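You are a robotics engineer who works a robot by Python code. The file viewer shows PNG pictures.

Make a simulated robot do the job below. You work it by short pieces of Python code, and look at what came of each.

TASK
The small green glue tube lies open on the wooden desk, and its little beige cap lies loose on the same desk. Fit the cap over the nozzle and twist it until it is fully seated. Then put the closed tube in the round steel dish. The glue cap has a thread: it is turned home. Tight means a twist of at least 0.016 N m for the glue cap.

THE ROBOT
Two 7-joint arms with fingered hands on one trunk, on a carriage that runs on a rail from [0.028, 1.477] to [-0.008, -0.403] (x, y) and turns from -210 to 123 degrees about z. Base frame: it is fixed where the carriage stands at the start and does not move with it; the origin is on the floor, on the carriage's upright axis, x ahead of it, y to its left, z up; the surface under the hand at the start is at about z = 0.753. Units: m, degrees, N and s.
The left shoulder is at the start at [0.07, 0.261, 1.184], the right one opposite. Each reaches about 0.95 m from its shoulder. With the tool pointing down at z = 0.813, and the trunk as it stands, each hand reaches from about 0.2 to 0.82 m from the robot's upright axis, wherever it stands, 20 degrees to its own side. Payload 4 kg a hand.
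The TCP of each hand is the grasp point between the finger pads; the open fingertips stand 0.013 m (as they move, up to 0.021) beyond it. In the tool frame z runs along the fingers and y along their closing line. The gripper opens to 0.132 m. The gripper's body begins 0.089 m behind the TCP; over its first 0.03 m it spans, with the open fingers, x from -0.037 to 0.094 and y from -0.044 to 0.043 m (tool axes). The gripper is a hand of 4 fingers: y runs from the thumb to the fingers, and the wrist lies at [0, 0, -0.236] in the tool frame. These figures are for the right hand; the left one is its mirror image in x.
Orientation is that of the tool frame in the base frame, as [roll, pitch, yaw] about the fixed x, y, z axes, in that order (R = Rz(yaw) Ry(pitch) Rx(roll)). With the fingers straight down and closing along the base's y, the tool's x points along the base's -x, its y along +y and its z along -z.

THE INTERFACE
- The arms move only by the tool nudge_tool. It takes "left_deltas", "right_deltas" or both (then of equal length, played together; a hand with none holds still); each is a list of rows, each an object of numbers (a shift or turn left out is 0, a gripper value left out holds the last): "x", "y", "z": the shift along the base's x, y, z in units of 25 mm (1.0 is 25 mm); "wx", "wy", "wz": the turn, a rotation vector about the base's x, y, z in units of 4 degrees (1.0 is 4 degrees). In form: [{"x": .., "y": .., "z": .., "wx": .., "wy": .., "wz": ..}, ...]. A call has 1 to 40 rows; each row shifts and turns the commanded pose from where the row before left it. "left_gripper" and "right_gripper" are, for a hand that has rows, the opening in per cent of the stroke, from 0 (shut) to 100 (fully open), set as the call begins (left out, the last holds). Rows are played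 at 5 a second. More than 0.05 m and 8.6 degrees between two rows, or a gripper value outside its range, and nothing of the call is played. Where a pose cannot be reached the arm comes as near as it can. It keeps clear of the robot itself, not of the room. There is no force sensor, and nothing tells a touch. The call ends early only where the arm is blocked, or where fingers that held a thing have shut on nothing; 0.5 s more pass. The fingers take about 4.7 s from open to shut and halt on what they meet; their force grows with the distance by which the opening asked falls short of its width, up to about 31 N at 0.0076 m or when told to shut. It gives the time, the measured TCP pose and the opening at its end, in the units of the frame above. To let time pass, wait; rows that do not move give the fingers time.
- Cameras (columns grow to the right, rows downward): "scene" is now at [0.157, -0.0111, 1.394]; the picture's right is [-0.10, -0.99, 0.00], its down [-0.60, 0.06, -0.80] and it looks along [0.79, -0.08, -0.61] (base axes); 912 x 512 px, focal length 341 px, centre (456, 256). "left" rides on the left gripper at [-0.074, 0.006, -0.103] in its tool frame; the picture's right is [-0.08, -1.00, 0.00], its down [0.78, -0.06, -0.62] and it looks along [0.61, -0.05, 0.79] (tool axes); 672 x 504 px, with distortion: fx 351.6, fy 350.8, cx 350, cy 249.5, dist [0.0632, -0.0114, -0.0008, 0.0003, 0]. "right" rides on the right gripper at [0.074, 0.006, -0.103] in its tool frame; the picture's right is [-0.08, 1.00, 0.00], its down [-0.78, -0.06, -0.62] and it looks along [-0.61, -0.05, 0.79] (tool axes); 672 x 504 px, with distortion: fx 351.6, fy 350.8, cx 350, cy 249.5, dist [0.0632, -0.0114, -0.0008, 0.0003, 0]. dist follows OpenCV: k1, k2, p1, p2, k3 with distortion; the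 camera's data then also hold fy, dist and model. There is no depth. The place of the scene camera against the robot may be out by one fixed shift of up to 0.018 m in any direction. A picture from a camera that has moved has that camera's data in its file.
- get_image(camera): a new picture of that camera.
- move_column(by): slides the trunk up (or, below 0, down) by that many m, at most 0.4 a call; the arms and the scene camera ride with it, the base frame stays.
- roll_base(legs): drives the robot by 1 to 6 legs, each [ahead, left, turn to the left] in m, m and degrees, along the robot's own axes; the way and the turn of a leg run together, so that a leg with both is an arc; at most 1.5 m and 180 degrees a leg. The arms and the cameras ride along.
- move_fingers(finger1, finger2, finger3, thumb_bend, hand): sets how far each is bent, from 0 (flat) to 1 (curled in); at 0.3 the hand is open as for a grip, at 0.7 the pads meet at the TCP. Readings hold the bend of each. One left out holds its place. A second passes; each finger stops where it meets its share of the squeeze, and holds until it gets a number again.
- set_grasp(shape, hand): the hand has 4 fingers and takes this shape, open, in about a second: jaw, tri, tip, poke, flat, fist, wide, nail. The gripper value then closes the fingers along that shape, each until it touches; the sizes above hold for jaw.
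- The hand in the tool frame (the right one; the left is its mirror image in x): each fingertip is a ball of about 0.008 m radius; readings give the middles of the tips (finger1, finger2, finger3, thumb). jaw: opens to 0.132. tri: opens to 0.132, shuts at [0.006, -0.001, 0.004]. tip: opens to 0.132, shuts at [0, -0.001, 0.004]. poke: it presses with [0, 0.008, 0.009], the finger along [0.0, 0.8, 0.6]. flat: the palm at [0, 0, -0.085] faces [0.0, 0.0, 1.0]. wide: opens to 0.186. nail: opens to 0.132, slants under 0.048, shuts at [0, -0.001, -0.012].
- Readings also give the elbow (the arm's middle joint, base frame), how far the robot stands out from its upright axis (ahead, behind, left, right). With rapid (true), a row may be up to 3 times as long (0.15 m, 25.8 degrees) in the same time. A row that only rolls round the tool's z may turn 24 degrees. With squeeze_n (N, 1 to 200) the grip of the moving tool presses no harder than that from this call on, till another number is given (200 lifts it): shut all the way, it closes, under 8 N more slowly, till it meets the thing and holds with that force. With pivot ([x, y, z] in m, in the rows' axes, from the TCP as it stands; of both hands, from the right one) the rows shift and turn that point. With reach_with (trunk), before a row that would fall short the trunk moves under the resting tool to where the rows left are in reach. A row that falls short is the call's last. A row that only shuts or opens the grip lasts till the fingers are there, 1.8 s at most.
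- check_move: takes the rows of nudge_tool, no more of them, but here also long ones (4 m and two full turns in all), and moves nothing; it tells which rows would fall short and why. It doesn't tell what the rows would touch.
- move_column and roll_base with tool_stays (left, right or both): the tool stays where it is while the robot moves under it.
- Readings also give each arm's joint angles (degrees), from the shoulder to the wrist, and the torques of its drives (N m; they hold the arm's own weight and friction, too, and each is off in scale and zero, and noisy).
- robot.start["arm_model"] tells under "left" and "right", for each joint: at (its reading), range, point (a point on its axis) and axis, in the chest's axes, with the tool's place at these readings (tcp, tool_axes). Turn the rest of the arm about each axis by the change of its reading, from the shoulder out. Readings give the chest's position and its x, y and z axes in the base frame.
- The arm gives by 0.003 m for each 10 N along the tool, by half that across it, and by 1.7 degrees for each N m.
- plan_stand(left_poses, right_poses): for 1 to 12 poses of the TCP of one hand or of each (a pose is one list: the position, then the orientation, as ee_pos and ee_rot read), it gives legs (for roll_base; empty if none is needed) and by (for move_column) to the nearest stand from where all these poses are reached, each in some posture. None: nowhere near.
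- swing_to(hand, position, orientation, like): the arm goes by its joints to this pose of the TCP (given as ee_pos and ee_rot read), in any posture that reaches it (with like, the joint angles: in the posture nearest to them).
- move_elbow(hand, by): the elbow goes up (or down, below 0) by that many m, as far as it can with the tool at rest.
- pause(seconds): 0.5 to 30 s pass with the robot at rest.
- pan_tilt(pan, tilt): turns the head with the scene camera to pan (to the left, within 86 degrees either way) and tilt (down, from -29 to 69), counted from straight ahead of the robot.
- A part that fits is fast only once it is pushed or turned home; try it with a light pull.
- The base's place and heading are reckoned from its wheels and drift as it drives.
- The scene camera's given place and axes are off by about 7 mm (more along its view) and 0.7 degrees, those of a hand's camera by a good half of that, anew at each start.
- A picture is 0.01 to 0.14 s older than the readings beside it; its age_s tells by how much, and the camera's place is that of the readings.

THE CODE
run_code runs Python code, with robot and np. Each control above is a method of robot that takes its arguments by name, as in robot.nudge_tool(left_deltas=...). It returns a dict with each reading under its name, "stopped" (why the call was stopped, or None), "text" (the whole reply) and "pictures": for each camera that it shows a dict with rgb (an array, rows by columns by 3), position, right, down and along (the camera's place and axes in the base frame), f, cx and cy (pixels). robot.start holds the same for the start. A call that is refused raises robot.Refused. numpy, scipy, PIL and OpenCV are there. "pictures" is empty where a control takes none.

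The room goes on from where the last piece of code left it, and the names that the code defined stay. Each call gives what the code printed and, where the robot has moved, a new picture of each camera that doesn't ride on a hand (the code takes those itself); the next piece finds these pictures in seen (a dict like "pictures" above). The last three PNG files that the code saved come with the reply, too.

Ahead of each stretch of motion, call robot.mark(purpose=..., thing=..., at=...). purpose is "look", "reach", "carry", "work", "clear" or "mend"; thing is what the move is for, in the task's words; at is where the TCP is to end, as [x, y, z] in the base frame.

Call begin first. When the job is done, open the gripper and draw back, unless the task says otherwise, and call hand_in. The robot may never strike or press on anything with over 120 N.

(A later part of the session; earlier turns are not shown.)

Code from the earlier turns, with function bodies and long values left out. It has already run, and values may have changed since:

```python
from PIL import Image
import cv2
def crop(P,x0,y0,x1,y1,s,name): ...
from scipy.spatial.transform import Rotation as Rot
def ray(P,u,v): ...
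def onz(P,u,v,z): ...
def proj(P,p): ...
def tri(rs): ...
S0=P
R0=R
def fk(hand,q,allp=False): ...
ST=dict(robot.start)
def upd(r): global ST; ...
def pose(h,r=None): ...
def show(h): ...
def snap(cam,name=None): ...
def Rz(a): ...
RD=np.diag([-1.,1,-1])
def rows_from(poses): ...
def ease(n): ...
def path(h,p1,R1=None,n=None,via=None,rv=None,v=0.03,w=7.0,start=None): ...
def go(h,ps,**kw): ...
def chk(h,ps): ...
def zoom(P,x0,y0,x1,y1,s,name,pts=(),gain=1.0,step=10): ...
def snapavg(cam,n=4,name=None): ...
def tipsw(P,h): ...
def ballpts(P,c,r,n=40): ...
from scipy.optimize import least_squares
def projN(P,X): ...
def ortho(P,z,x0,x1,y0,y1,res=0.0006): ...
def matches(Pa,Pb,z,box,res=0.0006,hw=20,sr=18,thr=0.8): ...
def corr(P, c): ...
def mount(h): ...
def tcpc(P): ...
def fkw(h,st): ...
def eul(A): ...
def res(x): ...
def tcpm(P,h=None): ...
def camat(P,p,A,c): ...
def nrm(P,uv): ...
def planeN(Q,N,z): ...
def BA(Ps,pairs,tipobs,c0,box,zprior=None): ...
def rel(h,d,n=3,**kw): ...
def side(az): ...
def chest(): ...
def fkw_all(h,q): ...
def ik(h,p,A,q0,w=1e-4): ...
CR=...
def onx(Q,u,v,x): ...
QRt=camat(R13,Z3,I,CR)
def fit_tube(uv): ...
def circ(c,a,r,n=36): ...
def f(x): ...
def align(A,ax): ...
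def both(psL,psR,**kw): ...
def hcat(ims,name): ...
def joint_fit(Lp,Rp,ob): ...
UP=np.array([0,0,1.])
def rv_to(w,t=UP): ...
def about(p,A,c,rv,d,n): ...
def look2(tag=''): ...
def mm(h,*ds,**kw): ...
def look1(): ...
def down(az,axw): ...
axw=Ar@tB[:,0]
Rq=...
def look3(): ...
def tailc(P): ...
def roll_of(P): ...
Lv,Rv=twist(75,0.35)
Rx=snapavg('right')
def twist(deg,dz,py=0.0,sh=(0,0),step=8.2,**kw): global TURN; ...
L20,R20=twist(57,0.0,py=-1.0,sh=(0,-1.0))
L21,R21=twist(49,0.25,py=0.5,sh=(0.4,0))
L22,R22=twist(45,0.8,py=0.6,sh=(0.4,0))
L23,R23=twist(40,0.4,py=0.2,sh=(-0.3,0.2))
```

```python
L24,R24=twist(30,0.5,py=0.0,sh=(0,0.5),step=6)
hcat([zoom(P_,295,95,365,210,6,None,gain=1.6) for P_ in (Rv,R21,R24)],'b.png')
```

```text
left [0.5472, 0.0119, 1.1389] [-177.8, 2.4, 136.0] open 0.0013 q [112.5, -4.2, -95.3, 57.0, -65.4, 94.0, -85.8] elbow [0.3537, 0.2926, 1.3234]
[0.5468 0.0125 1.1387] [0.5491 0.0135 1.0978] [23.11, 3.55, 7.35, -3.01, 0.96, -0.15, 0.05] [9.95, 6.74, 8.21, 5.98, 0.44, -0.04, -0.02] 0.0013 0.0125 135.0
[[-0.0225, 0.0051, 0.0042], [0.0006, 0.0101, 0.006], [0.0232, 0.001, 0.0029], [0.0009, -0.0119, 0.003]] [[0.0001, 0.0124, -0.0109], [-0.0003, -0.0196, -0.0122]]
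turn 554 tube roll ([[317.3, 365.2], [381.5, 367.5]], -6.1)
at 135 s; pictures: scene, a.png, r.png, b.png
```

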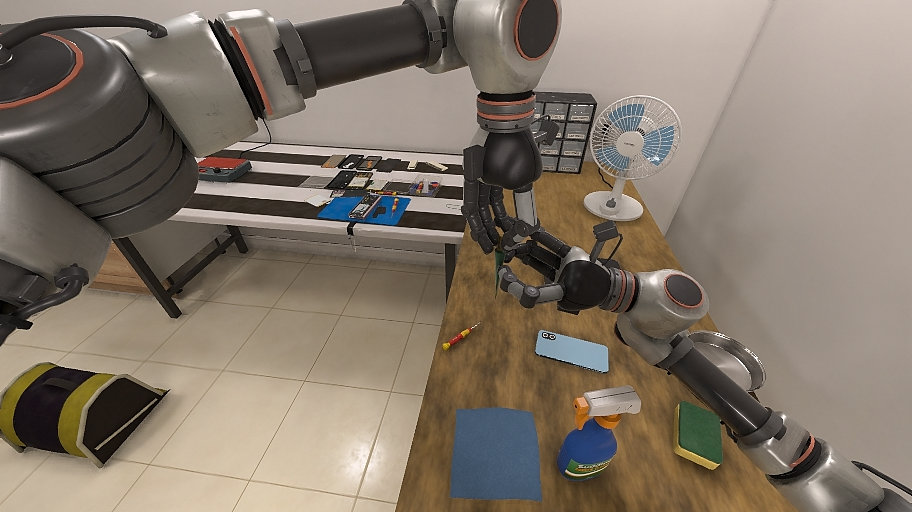

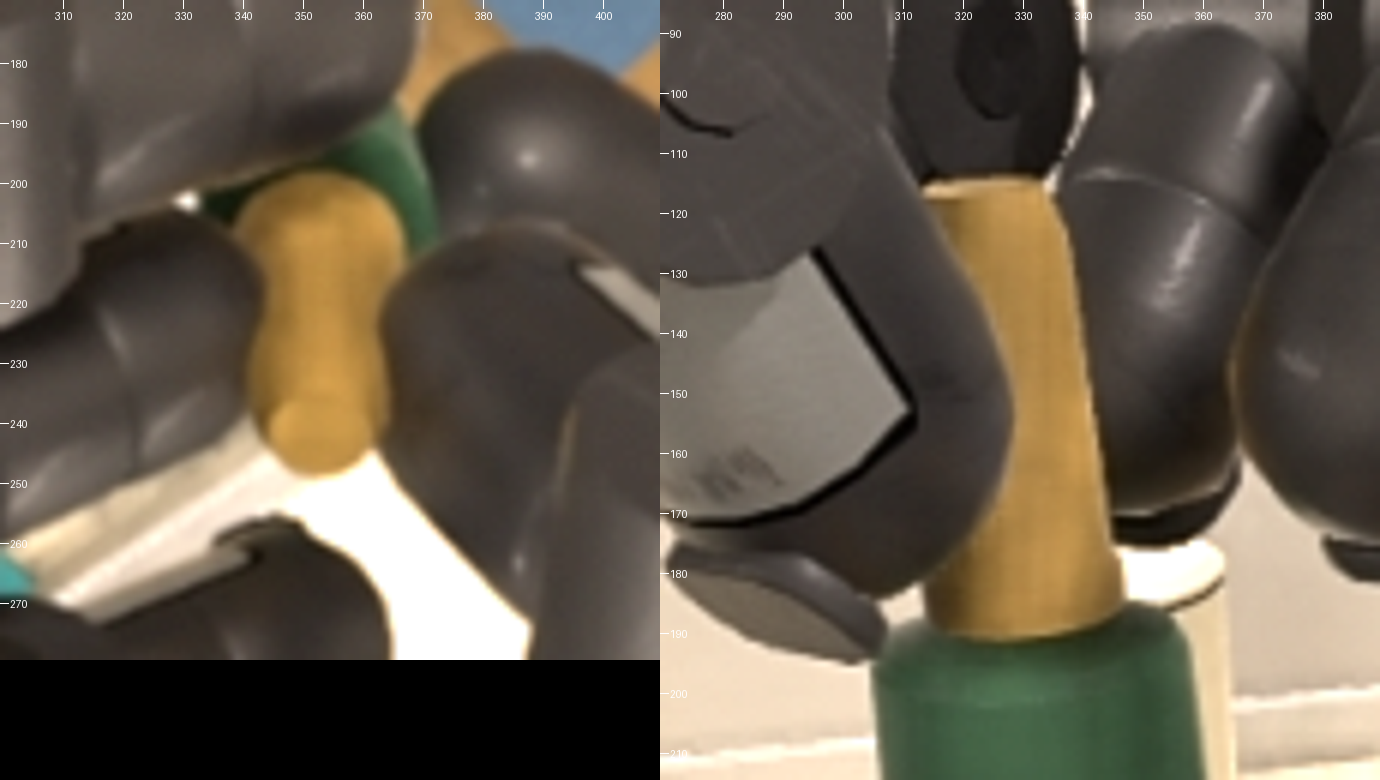

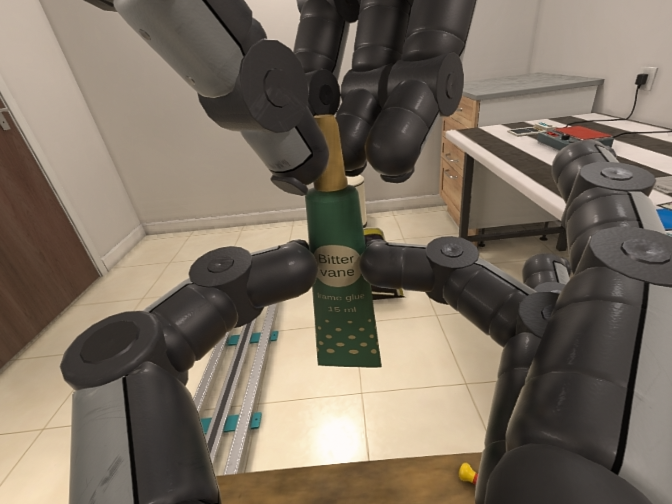

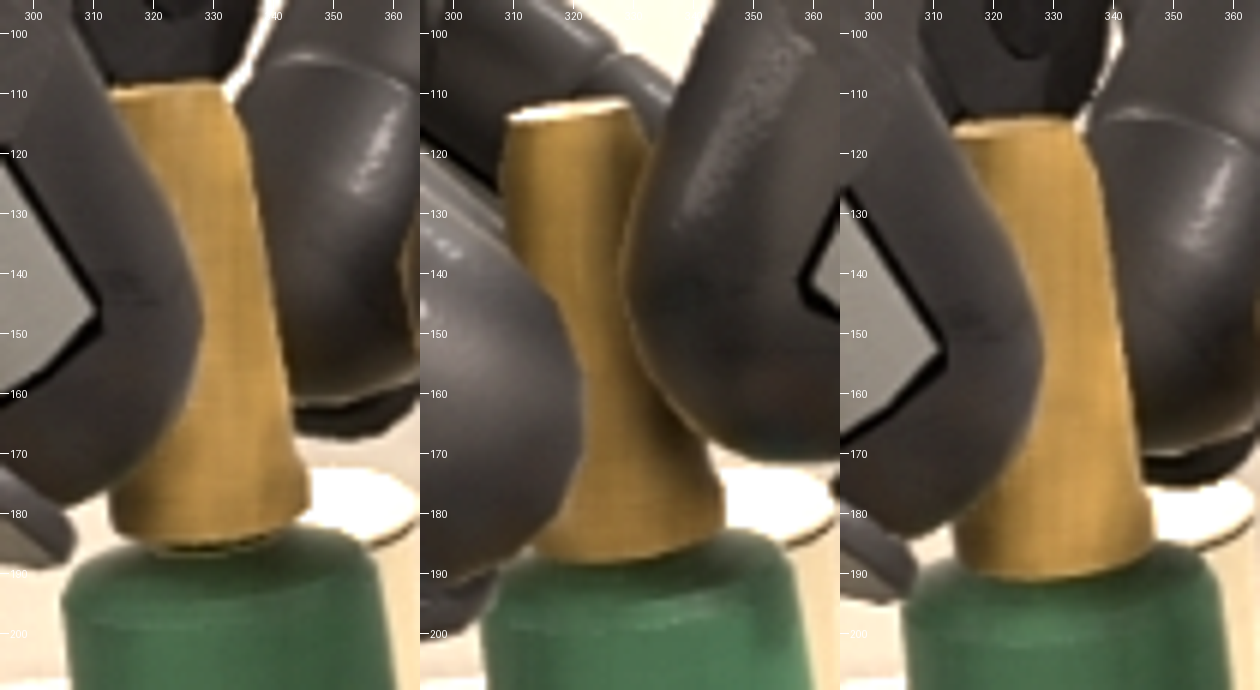

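```python
import time
def torq(n=10):
    out=[]
    for _ in range(n):
        r=robot.get_image(camera='left'); out.append((r.get('left_joint torques'),r.get('t')))
    return out
t0=time.time(); o=torq(5); print(time.time()-t0); print(o)
r=robot.check_move(left_deltas=[{'z':0.0}]); print(r.keys(), r.get('left_joint torques'))
print(ST['left_joint torques'])
```

```text
3.2239480018615723
[(None, None), (None, None), (None, None), (None, None), (None, None)]
dict_keys(['stopped', 'text', 'every row is in reach', 'left fingertips at the last pose, as now bent (base frame)', 'pictures']) None
[23.11, 3.55, 7.35, -3.01, 0.96, -0.15, 0.05]
at 135 s; pictures: scene
```

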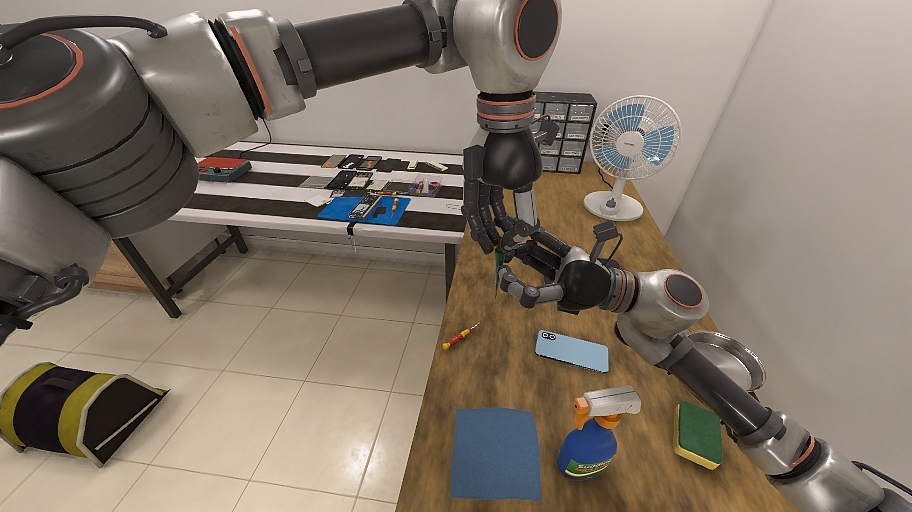

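```python
def shift(Pa,Pb,box,sr=8):
    x0,y0,x1,y1=box; a=Pa['rgb'][y0:y1,x0:x1].astype(np.float32).mean(2); b=Pb['rgb'][y0-sr:y1+sr,x0-sr:x1+sr].astype(np.float32).mean(2)
    c=cv2.matchTemplate(b,a,cv2.TM_CCOEFF_NORMED); k,l=np.unravel_index(c[1:-1,1:-1].argmax(),(2*sr-1,2*sr-1)); k+=1;l+=1
    return round(float(l-sr+0.5*(c[k,l-1]-c[k,l+1])/(c[k,l-1]-2*c[k,l]+c[k,l+1])),2),round(float(k-sr+0.5*(c[k-1,l]-c[k+1,l])/(c[k-1,l]-2*c[k,l]+c[k+1,l])),2)
def defl(P): return 'thumb',shift(R22,P,(262,272,308,312)),'finger',shift(R22,P,(376,268,436,298))
for P_ in (Rq,Rx,R20,R21,R23,R24): print(defl(P_),roll_of(P_)[1])
r=upd(robot.nudge_tool(right_deltas=[{}],left_deltas=[{}],squeeze_n=13))
R25=snapavg('right'); print(defl(R25),roll_of(R25),ST['right_opening'],ST['left_opening'])
L26,R26=twist(15,0.0,py=-0.2,step=5); print(defl(R26))
```

```text
('thumb', (-0.08, -0.02), 'finger', (-0.11, -0.01)) -0.5
('thumb', (-0.19, -0.09), 'finger', (-0.13, -0.02)) -1.2
('thumb', (-0.0, 0.03), 'finger', (-0.38, 0.05)) 1.0
('thumb', (-0.06, -0.01), 'finger', (-0.09, -0.02)) 0.8
('thumb', (-0.65, 0.06), 'finger', (-0.49, 0.17)) -1.9
('thumb', (-0.53, -0.82), 'finger', (-1.06, 0.29)) -6.1
('thumb', (0.23, -0.9), 'finger', (-0.47, 0.11)) ([[318.2, 365.4], [382.2, 365.9]], -4.0) 0.0116 0.0
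left [0.5478, 0.0131, 1.1377] [-178.6, 2.7, 121.1] open 0.0 q [111.8, -4.3, -94.0, 56.7, -66.8, 94.9, -100.5] elbow [0.3561, 0.2918, 1.3183]
[0.5471 0.0132 1.1378] [0.5488 0.0135 1.0978] [22.19, 3.35, 7.11, -2.63, 0.94, -0.15, 0.03] [9.56, 7.01, 7.9, 6.35, 0.48, -0.01, -0.15] 0.0 0.0112 136.7
[[-0.0232, 0.0038, 0.0042], [0.0006, 0.0101, 0.006], [0.0228, 0.0008, 0.0039], [0.0005, -0.0124, 0.0032]] [[0.0001, 0.0135, -0.0097], [0.0002, -0.0179, -0.012]]
turn 569 tube roll ([[318.8, 363.3], [382.3, 363.3]], -3.5)
('thumb', (0.95, -0.97), 'finger', (-0.03, -0.13))
at 137 s; pictures: scene, a.png, r.png
```

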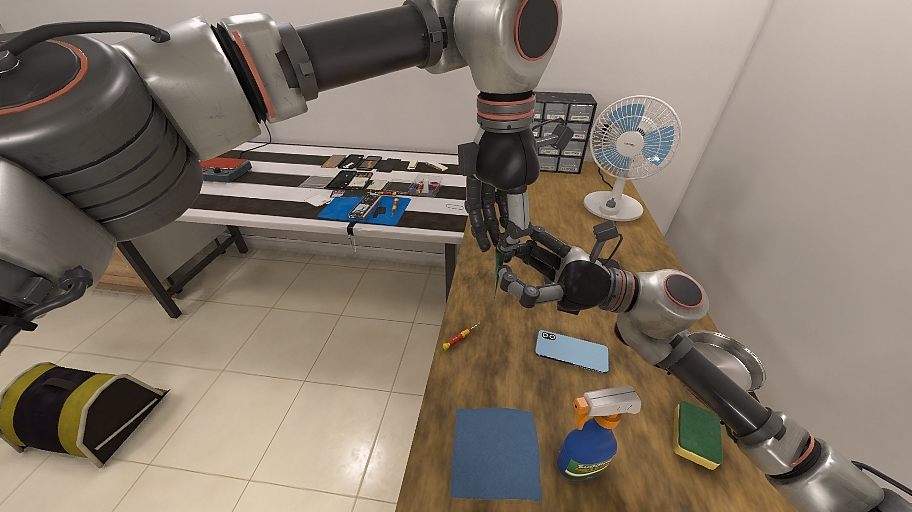

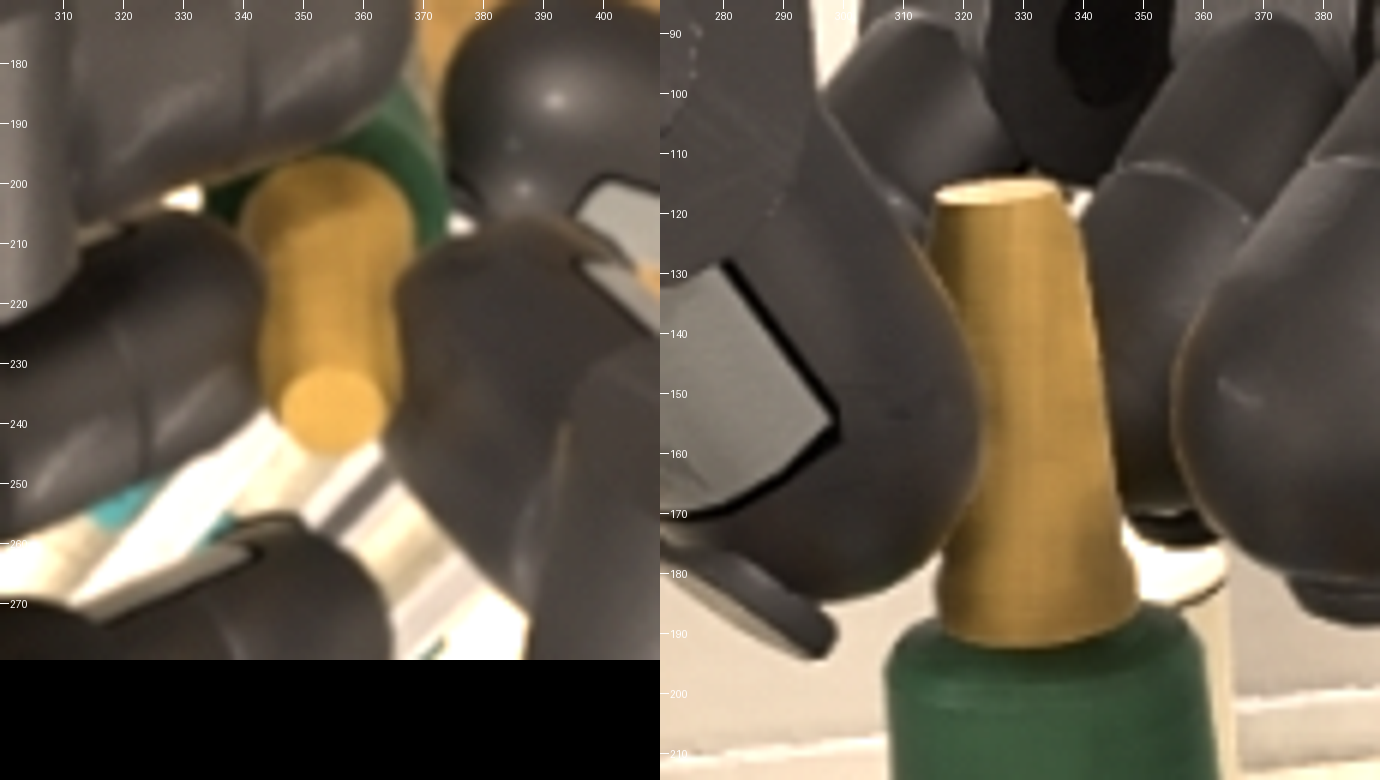

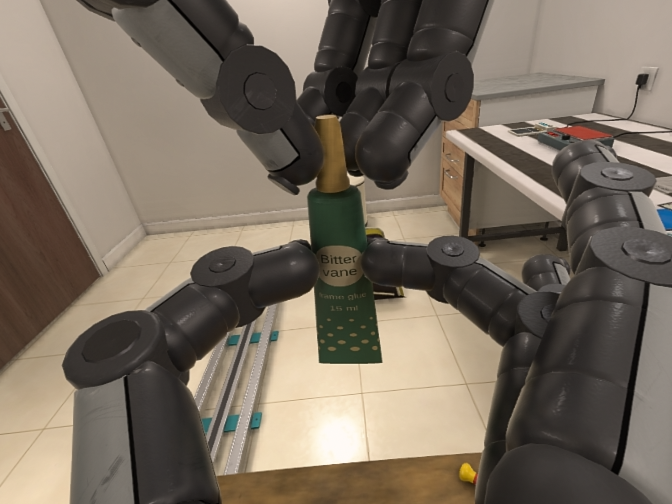

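```python
r=upd(robot.nudge_tool(left_deltas=[{}],left_gripper=12)); show('left')
L27,R27=look3(); print(roll_of(R27),defl(R27))
```

```text
left [0.5479, 0.0129, 1.1373] [-178.6, 2.6, 121.2] open 0.0166 q [111.8, -4.3, -94.0, 56.7, -66.8, 94.9, -100.4] elbow [0.3561, 0.2918, 1.3183]
[0.5472 0.0131 1.1376] [0.5489 0.0137 1.0982] [23.12, 4.57, 6.81, -2.37, 0.84, 0.01, 0.06] [9.45, 8.16, 7.83, 6.14, 0.53, -0.14, -0.07] 0.0166 0.011 138.0
[[-0.0219, 0.0156, 0.0051], [-0.0003, 0.0162, 0.005], [0.0233, 0.0151, 0.0049], [-0.0005, -0.0179, 0.0024]] [[-0.0003, 0.0144, -0.0094], [0.0002, -0.0179, -0.012]]
([[321.5, 369.7], [386.1, 364.7]], 2.5) ('thumb', (2.36, 0.29), 'finger', (0.13, -0.89))
at 138 s; pictures: scene, a.png
```

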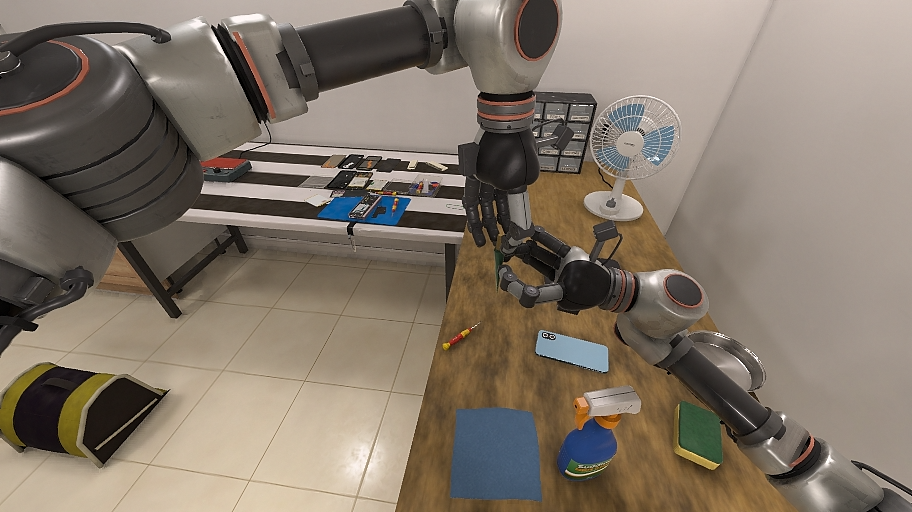

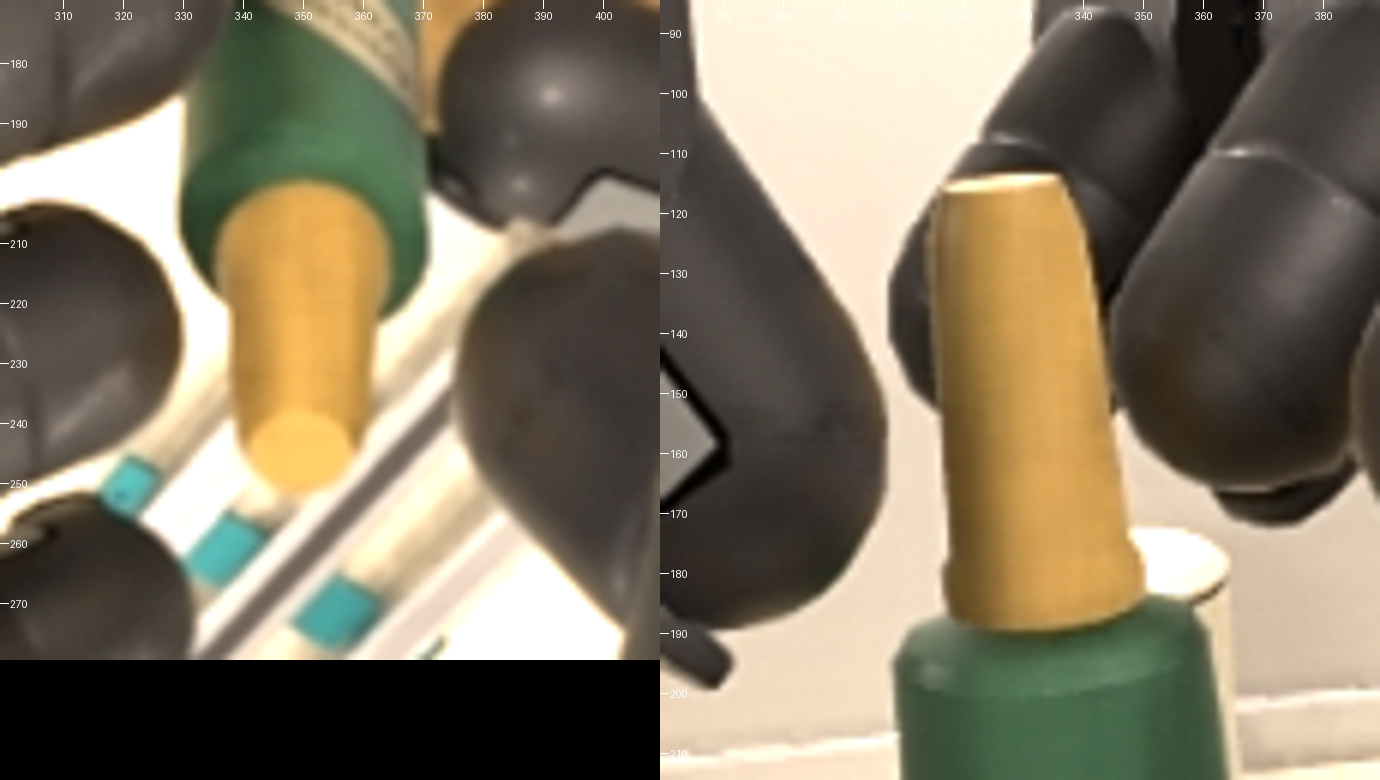

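```python
r=upd(robot.nudge_tool(left_deltas=[{}],left_gripper=0,squeeze_n=20)); show('left')
L28,R28=look3(); print(roll_of(R28),defl(R28)); Image.open('a.png').save('b.png')
L29,R29=twist(16,0.0,py=0.3,step=4); print(defl(R29))
```

```text
left [0.5472, 0.0131, 1.137] [-178.6, 2.6, 121.2] open 0.0021 q [111.8, -4.2, -94.0, 56.8, -66.9, 94.8, -100.4] elbow [0.3561, 0.2918, 1.3183]
[0.5471 0.0134 1.1379] [0.5493 0.0129 1.098 ] [23.53, 4.75, 7.41, -2.7, 0.98, -0.37, 0.02] [8.74, 7.19, 6.75, 5.81, 0.25, 0.1, -0.09] 0.0021 0.011 139.5
[[-0.0232, -0.0027, 0.0007], [-0.0003, 0.0139, 0.0056], [0.023, -0.0029, 0.0007], [0.001, -0.006, 0.0017]] [[-0.0003, 0.0144, -0.0094], [0.0002, -0.0179, -0.012]]
([[318.4, 372.9], [383.3, 368.6]], 1.6) ('thumb', (0.8, 0.8), 'finger', (0.4, -0.98))
left [0.5472, 0.0125, 1.1388] [-179.7, 3.0, 105.1] open 0.0017 q [111.2, -4.2, -92.5, 57.0, -68.4, 95.4, -116.1] elbow [0.3581, 0.2932, 1.3177]
[0.5469 0.0121 1.1393] [0.5495 0.0126 1.0988] [25.66, 4.64, 8.68, -2.91, 1.18, -0.3, -0.01] [8.51, 7.68, 5.49, 4.71, -0.15, 0.12, -0.04] 0.0017 0.0111 141.5
[[-0.0228, -0.0031, -0.0004], [-0.0003, 0.0139, 0.0056], [0.0228, -0.0035, -0.0003], [-0.0006, -0.0075, 0.0023]] [[-0.0001, 0.0136, -0.0111], [0.0002, -0.0191, -0.0107]]
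turn 585 tube roll ([[310.9, 364.7], [375.1, 370.3]], -9.8)
('thumb', (0.5, -1.72), 'finger', (-0.83, 0.24))
at 142 s; pictures: scene, b.png, a.png, r.png
```

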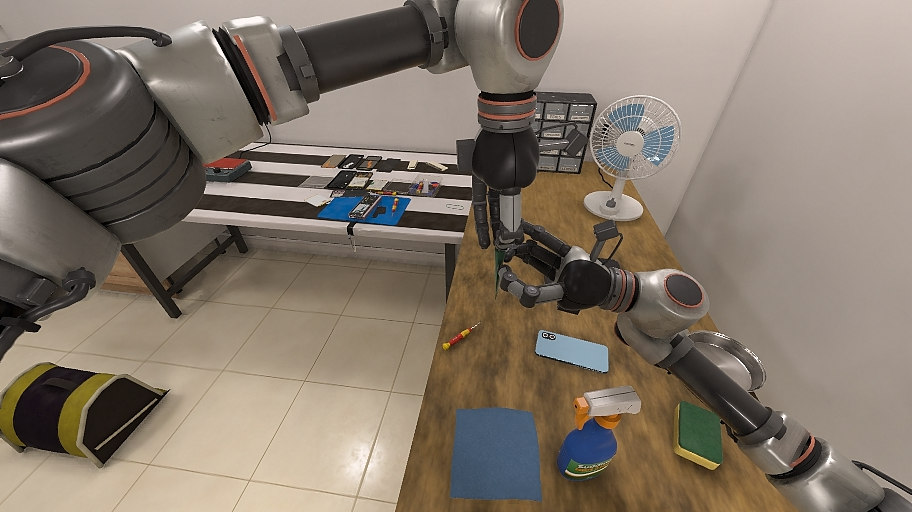

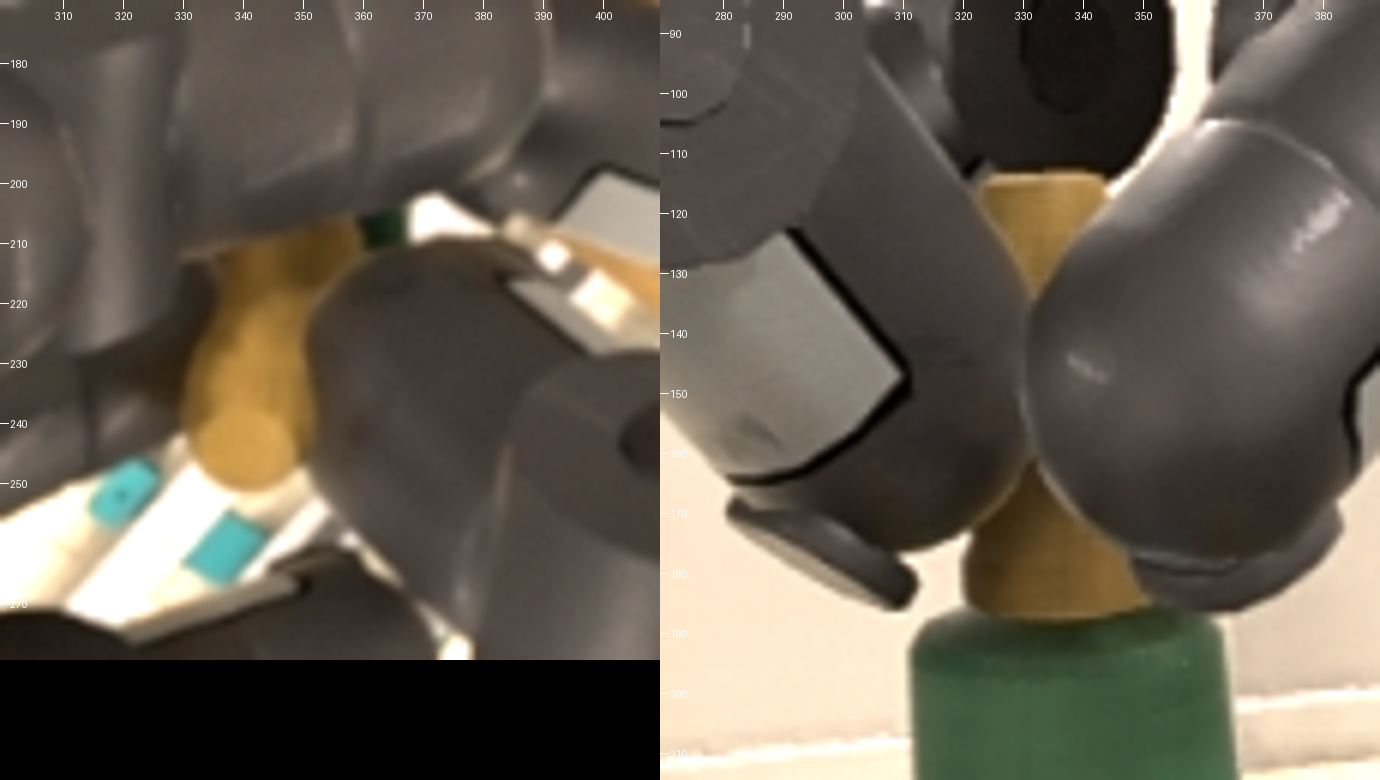

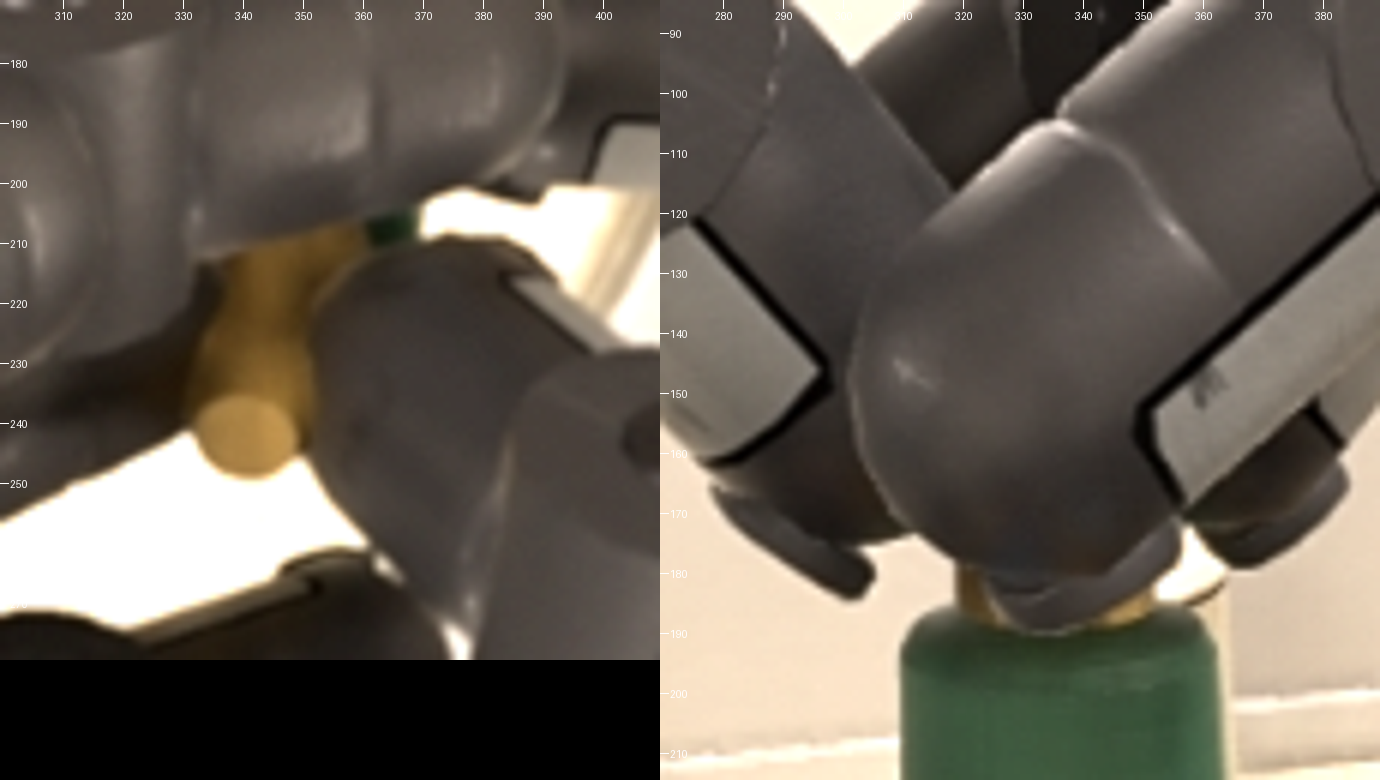

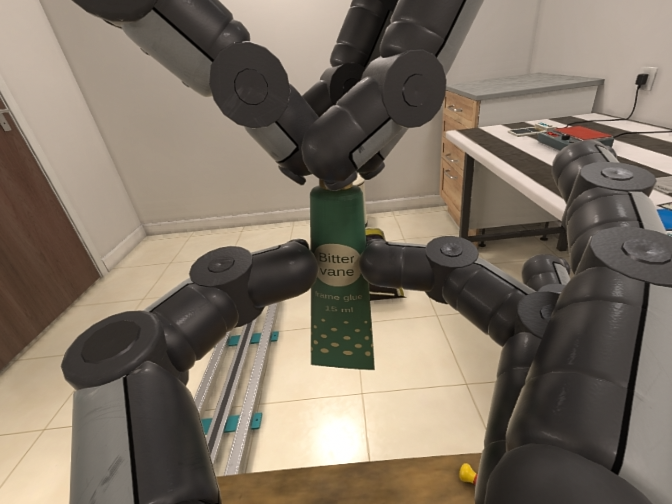

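```python
robot.mark(purpose='clear',thing='glue cap',at=[0.50,0.20,1.17])
r=upd(robot.nudge_tool(left_deltas=[{}],left_gripper=20)); show('left')
R30=snapavg('right'); print(roll_of(R30),defl(R30),ST['right_opening'])
p,A=pose('left')
ps=path('left',[0.50,0.20,1.17],Rz(25)@A,via=[p+axw*0.075,p+[0,0.02,0.07]],n=11,start=(p,A))
print([np.round((x[0]-p)*1000).tolist() for x in ps])
t=robot.check_move(left_deltas=rows_from(ps))['text']; print(t)
if t.startswith('every'): go('left',ps)
R31=snapavg('right'); print(roll_of(R31))
hcat([zoom(P_,290,90,375,215,7,None,gain=1.3) for P_ in (Rq,R31)],'a.png')
S4=snapavg('scene')
hcat([zoom(R0,250,130,385,255,6,None,gain=0.95),zoom(S0,585,285,672,358,8,None)],'b.png')
```

```text
left [0.5472, 0.0124, 1.139] [-179.7, 3.2, 104.8] open 0.0258 q [111.2, -4.3, -92.5, 56.9, -68.4, 95.5, -116.2] elbow [0.3556, 0.2928, 1.3185]
([[314.0, 368.6], [378.7, 369.5]], -4.4) ('thumb', (0.39, -0.89), 'finger', (-0.11, -0.22)) 0.0106
[[0.0, 0.0, 0.0], [-0.0, 1.0, 14.0], [-0.0, 4.0, 32.0], [-2.0, 14.0, 51.0], [-7.0, 37.0, 59.0], [-13.0, 62.0, 57.0], [-20.0, 88.0, 53.0], [-27.0, 113.0, 48.0], [-33.0, 137.0, 43.0], [-39.0, 158.0, 38.0], [-44.0, 175.0, 34.0], [-47.0, 188.0, 31.0]]
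every row is in reach
left fingertips at the last pose, as now bent (base frame): [[0.531, 0.196, 1.165], [0.516, 0.213, 1.163], [0.501, 0.231, 1.163], [0.482, 0.185, 1.165]]
left [0.4991, 0.2014, 1.1703] [-179.3, 3.0, 130.2] open 0.0259 q [115.7, 24.2, -93.9, 81.2, -66.9, 97.2, -95.0] elbow [0.2884, 0.4638, 1.3351]
([[314.1, 368.7], [378.8, 369.5]], -4.4)
at 146 s; pictures: scene, a.png, b.png
```

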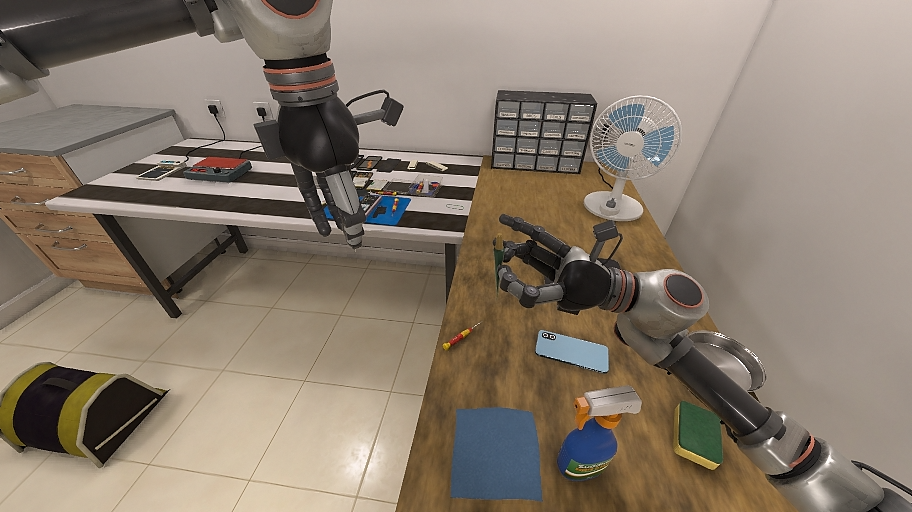

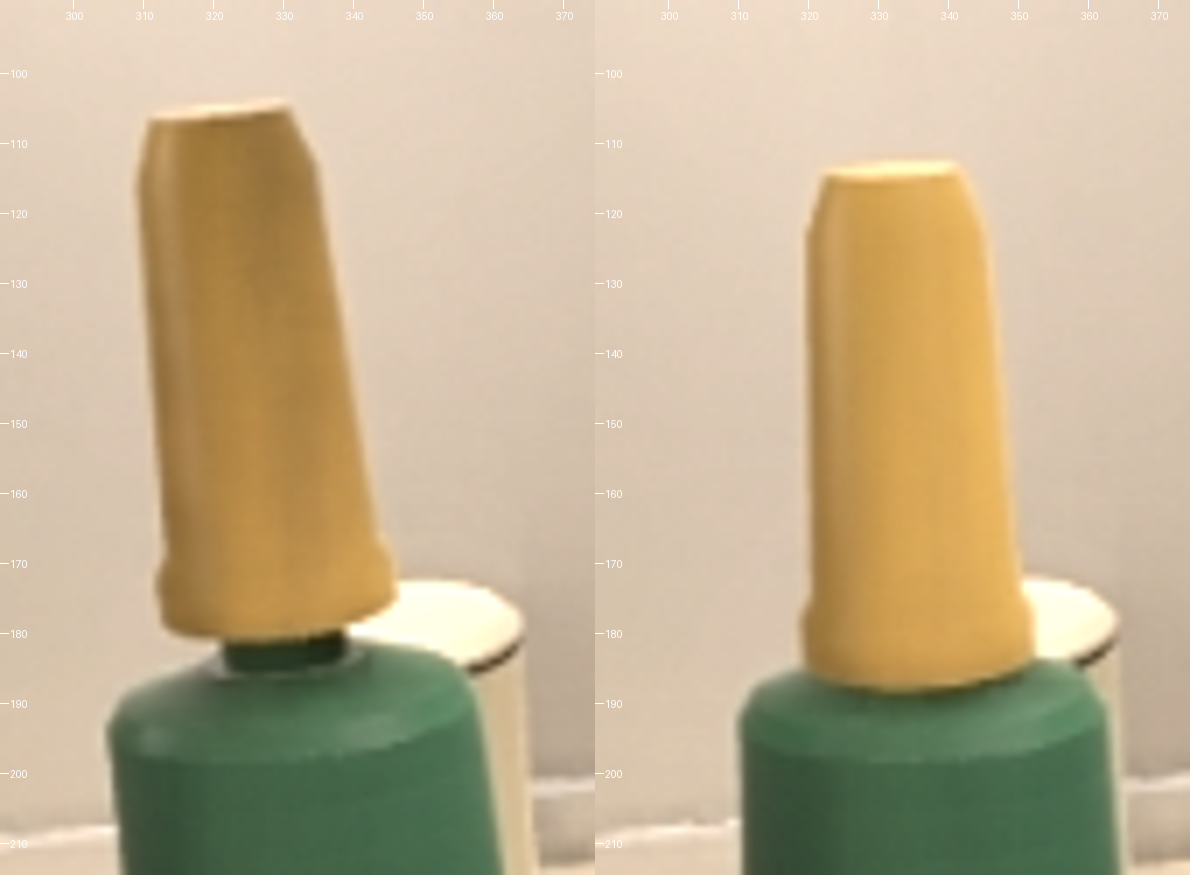

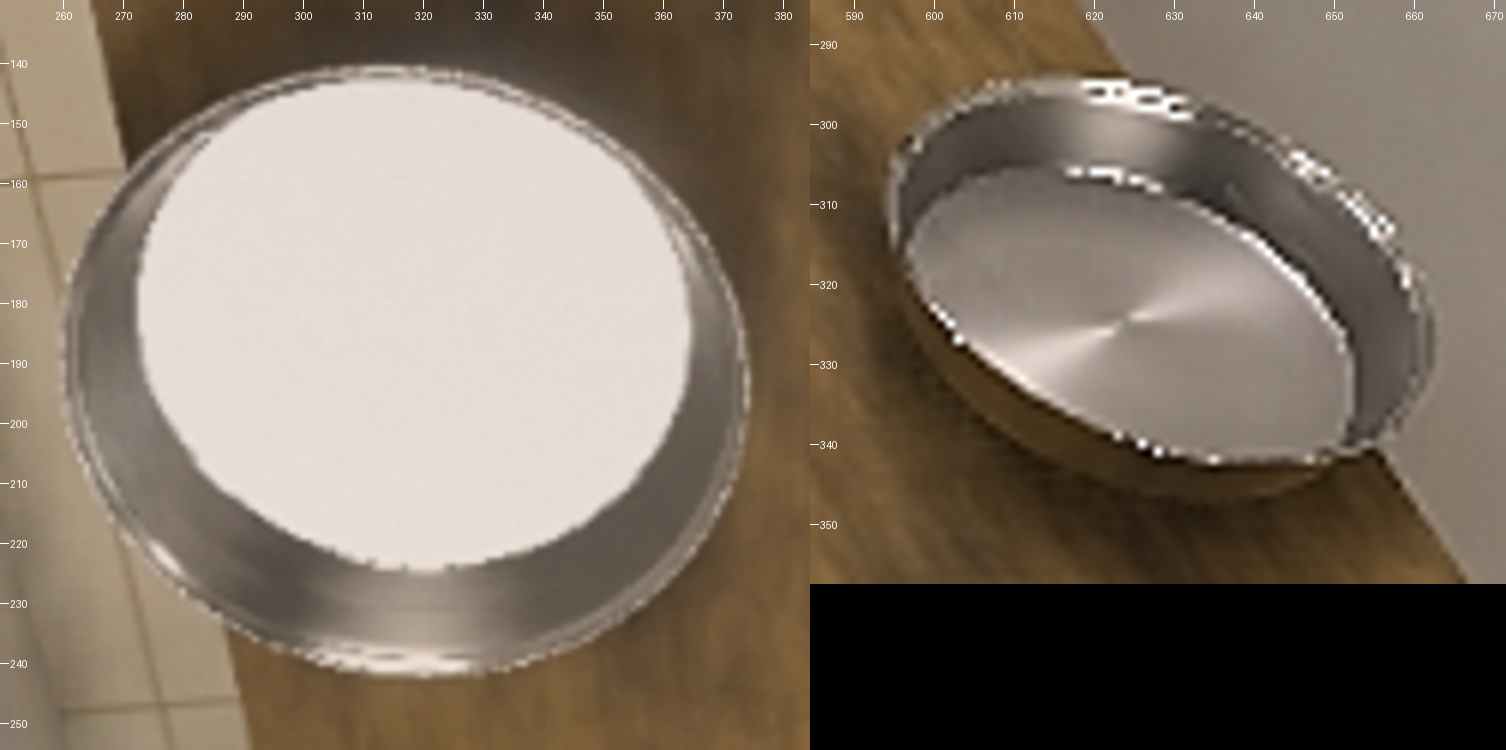

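```python
Q0=camat(R0,*tcpm(R0),CR)
def ext(Q,c,r):
    e=projN(Q,circ(np.array(c),UP,r,180)); return np.array([e[:,0].min(),e[:,0].max(),e[:,1].min(),e[:,1].max()])
s=least_squares(lambda x:np.r_[(ext(Q0,[x[0],x[1],0.7545],x[2])-[272,365,0,224.5])[[0,1,3]],ext(Q0,[x[0],x[1],x[3]],x[4])-[259.3,374.5,140.2,242.5]],[.67,-.478,.06,.785,.075],x_scale=1e-3); print(s.x,s.fun.round(1))
DX,DY,RF,ZRIM,RR=s.x
print('scene',ext(S0,[DX,DY,ZRIM],RR),proj(S0,[DX,DY,.7545]))
c=tailc(R31); TM2=np.array([[-0.0875,-0.01415,0],[-0.0875,0.01415,0],[-0.0055,0,0],[0.0158,0,0]])
s=least_squares(lambda x:(projN(QRt,x[:3]+TM2@Rot.from_rotvec(x[3:]).as_matrix().T)-np.array([c[0],c[1],(335.6,183.7),(331.8,113.8)])).ravel(),[0.03,0,0.003,0,-0.2,0],x_scale=[1e-3]*3+[1e-2]*3)
tn2=s.x[:3]; tB2=Rot.from_rotvec(s.x[3:]).as_matrix(); print(tn2,np.degrees(s.x[3:]),s.fun.round(1))
print('f1 knuckles',onx(QRt,617,175,0.033),onx(QRt,650,244,0.034),ST['right_fingertips'])
def chain(pts,n=6):
    o=[]
    for a,b in zip(pts[:-1],pts[1:]): o+=[np.array(a)*(1-t)+np.array(b)*t for t in np.linspace(0,1,n)]
    return o
H=[]
for dy in (0,0.006):
    H+=chain([[0,-.018-dy,-.011,.010],[0,-.036-dy,-.0186,.012],[0,-.054-dy/2,-.0485,.015],[0,-.035,-.09,.016]])
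    H+=chain([[0,.014+dy,-.0105,.0095],[0,.034+dy,-.018,.011],[0,.053+dy/2,-.047,.013],[0,.03,-.085,.012]])
for sx in (-.023,.023):
    H+=chain([[sx,.074,.005,.009],[sx,.073,-.016,.011],[sx,.060,-.046,.012],[sx,.03,-.085,.012]])
    H+=chain([[sx,.09,-.002,.009],[sx,.08,-.022,.011],[sx,.061,-.048,.012]])
    H+=chain([[sx,.103,-.012,.009],[sx,.088,-.027,.011],[sx,.063,-.05,.012]])
H=np.array(H)
TB=np.array([np.r_[tn2+tB2@np.array(q[:3]),q[3]] for q in ([-.087,-.0135,0,.001],[-.087,.0135,0,.001],[-.012,-.002,0,.007],[-.012,.002,0,.007],[-.05,.009,0,.0035],[-.05,-.009,0,.0035],[.012,0,0,.004])])
def clear(S,p,A,floor=True):
    W=p+S[:,:3]@A.T; rz=np.c_[np.hypot(W[:,0]-DX,W[:,1]-DY),W[:,2]]; a=np.array([RF,.7545]); b=np.array([RR-.002,ZRIM-.001]); t=np.clip((rz-a)@(b-a)/((b-a)@(b-a)),0,1)
    d=np.linalg.norm(rz-a-np.outer(t,b-a),axis=1)-.002-S[:,3]
    return d.min(),(W[:,2]-.7545-S[:,3]).min()
best=[]
for rl in range(0,36,4):
  for pt in (-16,-10,-5,0,5,10,16,22):
    A=Rz(180)@RD@Rot.from_euler('y',pt,degrees=True).as_matrix()@Rot.from_euler('x',-rl,degrees=True).as_matrix()
    for ox in np.arange(-0.004,0.016,0.004):
      for oy in np.arange(-0.024,0.025,0.004):
        for z in np.arange(0.756,0.81,0.001):
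            p=np.array([DX+ox,DY+oy,z]); h=clear(H,p,A); t=clear(TB,p,A)
            if h[0]>0.005 and h[1]>0.002 and t[0]>0.003 and t[1]>0: best.append((round((p+A@(tn2-0.033*tB2[:,0]))[2]-.7595,4),rl,pt,round(ox,3),round(oy,3),round(z,3),round(t[1],4))); break
best.sort(); print(np.array(best[:15]))
```

```text
[ 0.6754 -0.4753  0.0651  0.7839  0.0769] [ 0.   0.   0.  -0.2  0.2  0.2 -0.2]
scene [592.4905 661.6767 293.6499 341.733 ] [622.502  324.1459]
[ 0.0291 -0.001   0.0045] [ -2.6473 -11.8443   1.68  ] [-0.4 -0.1  0.4 -0.   0.1 -0.1 -0.1  0.1]
f1 knuckles [ 0.033   0.0692 -0.0209] [ 0.034   0.0587 -0.0489] [[0.0226, 0.0777, 0.0038], [0.0001, 0.0122, -0.0101], [-0.0233, 0.0775, 0.0036], [0.0002, -0.0191, -0.0107]]
[[ 0.0045 16.     10.      0.     -0.02    0.763   0.0016]
 [ 0.0045 16.     10.      0.004  -0.024   0.763   0.0016]
 [ 0.0045 16.     10.      0.008  -0.024   0.763   0.0016]
 [ 0.0048 16.      5.      0.     -0.024   0.763   0.0001]
 [ 0.0048 16.      5.      0.     -0.02    0.763   0.0001]
 [ 0.0048 16.      5.      0.004  -0.024   0.763   0.0001]
 [ 0.0048 16.      5.      0.008  -0.024   0.763   0.0001]
 [ 0.005  12.      5.      0.     -0.02    0.763   0.0003]
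 [ 0.0052 16.     16.      0.004  -0.024   0.764   0.0002]
 [ 0.0052 16.     16.      0.008  -0.024   0.764   0.0002]
 [ 0.0052 16.     16.      0.012  -0.024   0.764   0.0002]
 [ 0.0057 12.     10.      0.     -0.02    0.764   0.0028]
 [ 0.0058 16.      5.      0.004  -0.02    0.764   0.0011]
 [ 0.006  12.      5.      0.004  -0.02    0.764   0.0013]
 [ 0.0062  8.      5.      0.     -0.02    0.764   0.0015]]
at 146 s; pictures: none, as the robot has not moved
```

```python
YW=30
AD=Rz(180+YW)@RD@Rot.from_euler('y',7,degrees=True).as_matrix()@Rot.from_euler('x',-13,degrees=True).as_matrix()
offD=Rz(YW)@np.array([0.003,-0.02,0]); pD=np.array([DX,DY,0.764])+offD
print(pD,clear(H,pD,AD),clear(TB,pD,AD),[round(clear(H,pD+[0,0,z],AD)[0],4) for z in np.arange(0,0.06,0.01)])
ps=path('right',pD+[0,0,0.065],AD,via=[[0.63,-0.15,1.09],pD+[0,0,0.24]],v=0.032,w=6,start=tcpm(R31))
t=robot.check_move(right_deltas=rows_from(ps+path('right',pD,AD,n=3,start=ps[-1])[1:]))['text']; print(len(ps),t)
q=np.array(ST['right_joint angles']); dm=[]
for p,A in ps[::2]+[ps[-1]]:
    q,e=ik('right',p,A,q); pts=fkw_all('right',q)[2]; seg=np.array(chain([pts[3],pts[5],p],20)); dm.append(np.linalg.norm(seg-[0.445,-0.18,0.95],axis=1).min())
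print(np.round(dm,3),q.round(0),pts[3])
if t.startswith('every') and min(dm)>=dm[0]-0.002:
    robot.mark(purpose='carry',thing='closed glue tube to the steel dish',at=[float(v) for v in pD])
    go('right',ps)
    R32=snapavg('right',name='r.png'); print(tcpm(R32)[0],ST['right_fingertips'])
    Q=camat(R32,*tcpm(R32),CR)
    zoom(R32,0,0,672,504,2,'a.png',step=50,pts=[tuple(x) for x in projN(Q,circ(np.array([DX,DY,ZRIM]),UP,RR,90))]+[tuple(x)+('red',) for x in projN(Q,circ(np.array([DX,DY,.7545]),UP,RF,90))])
```

```text
[ 0.688  -0.4911  0.764 ] (np.float64(0.005203710956751989), np.float64(0.0047795965597281585)) (np.float64(0.007096468109474047), np.float64(0.001823958653742303)) [np.float64(0.0052), np.float64(0.0086), np.float64(0.012), np.float64(0.0178), np.float64(0.0254), np.float64(0.034)]
26 every row is in reach
right fingertips at the last pose, as now bent (base frame): [[0.743, -0.545, 0.781], [0.69, -0.5, 0.777], [0.704, -0.569, 0.775], [0.675, -0.472, 0.771]]
[0.128 0.16  0.182 0.196 0.205 0.213 0.232 0.262 0.298 0.334 0.36  0.369
 0.35  0.34 ] [  40.   70.  -39.   73. -115.   77. -109.] [ 0.3174 -0.5453  1.0887]
right [0.6847, -0.4914, 0.8272] [167.0, -7.0, 30.1] open 0.0105 q [37.5, 69.5, -35.7, 73.6, -116.4, 77.9, -108.8] elbow [0.3107, -0.543, 1.0824]
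[ 0.6851 -0.4905  0.8272] [[0.0226, 0.0777, 0.0038], [0.0001, 0.0122, -0.0101], [-0.0233, 0.0775, 0.0036], [0.0001, -0.0177, -0.0114]]
at 152 s; pictures: scene, r.png, a.png
```

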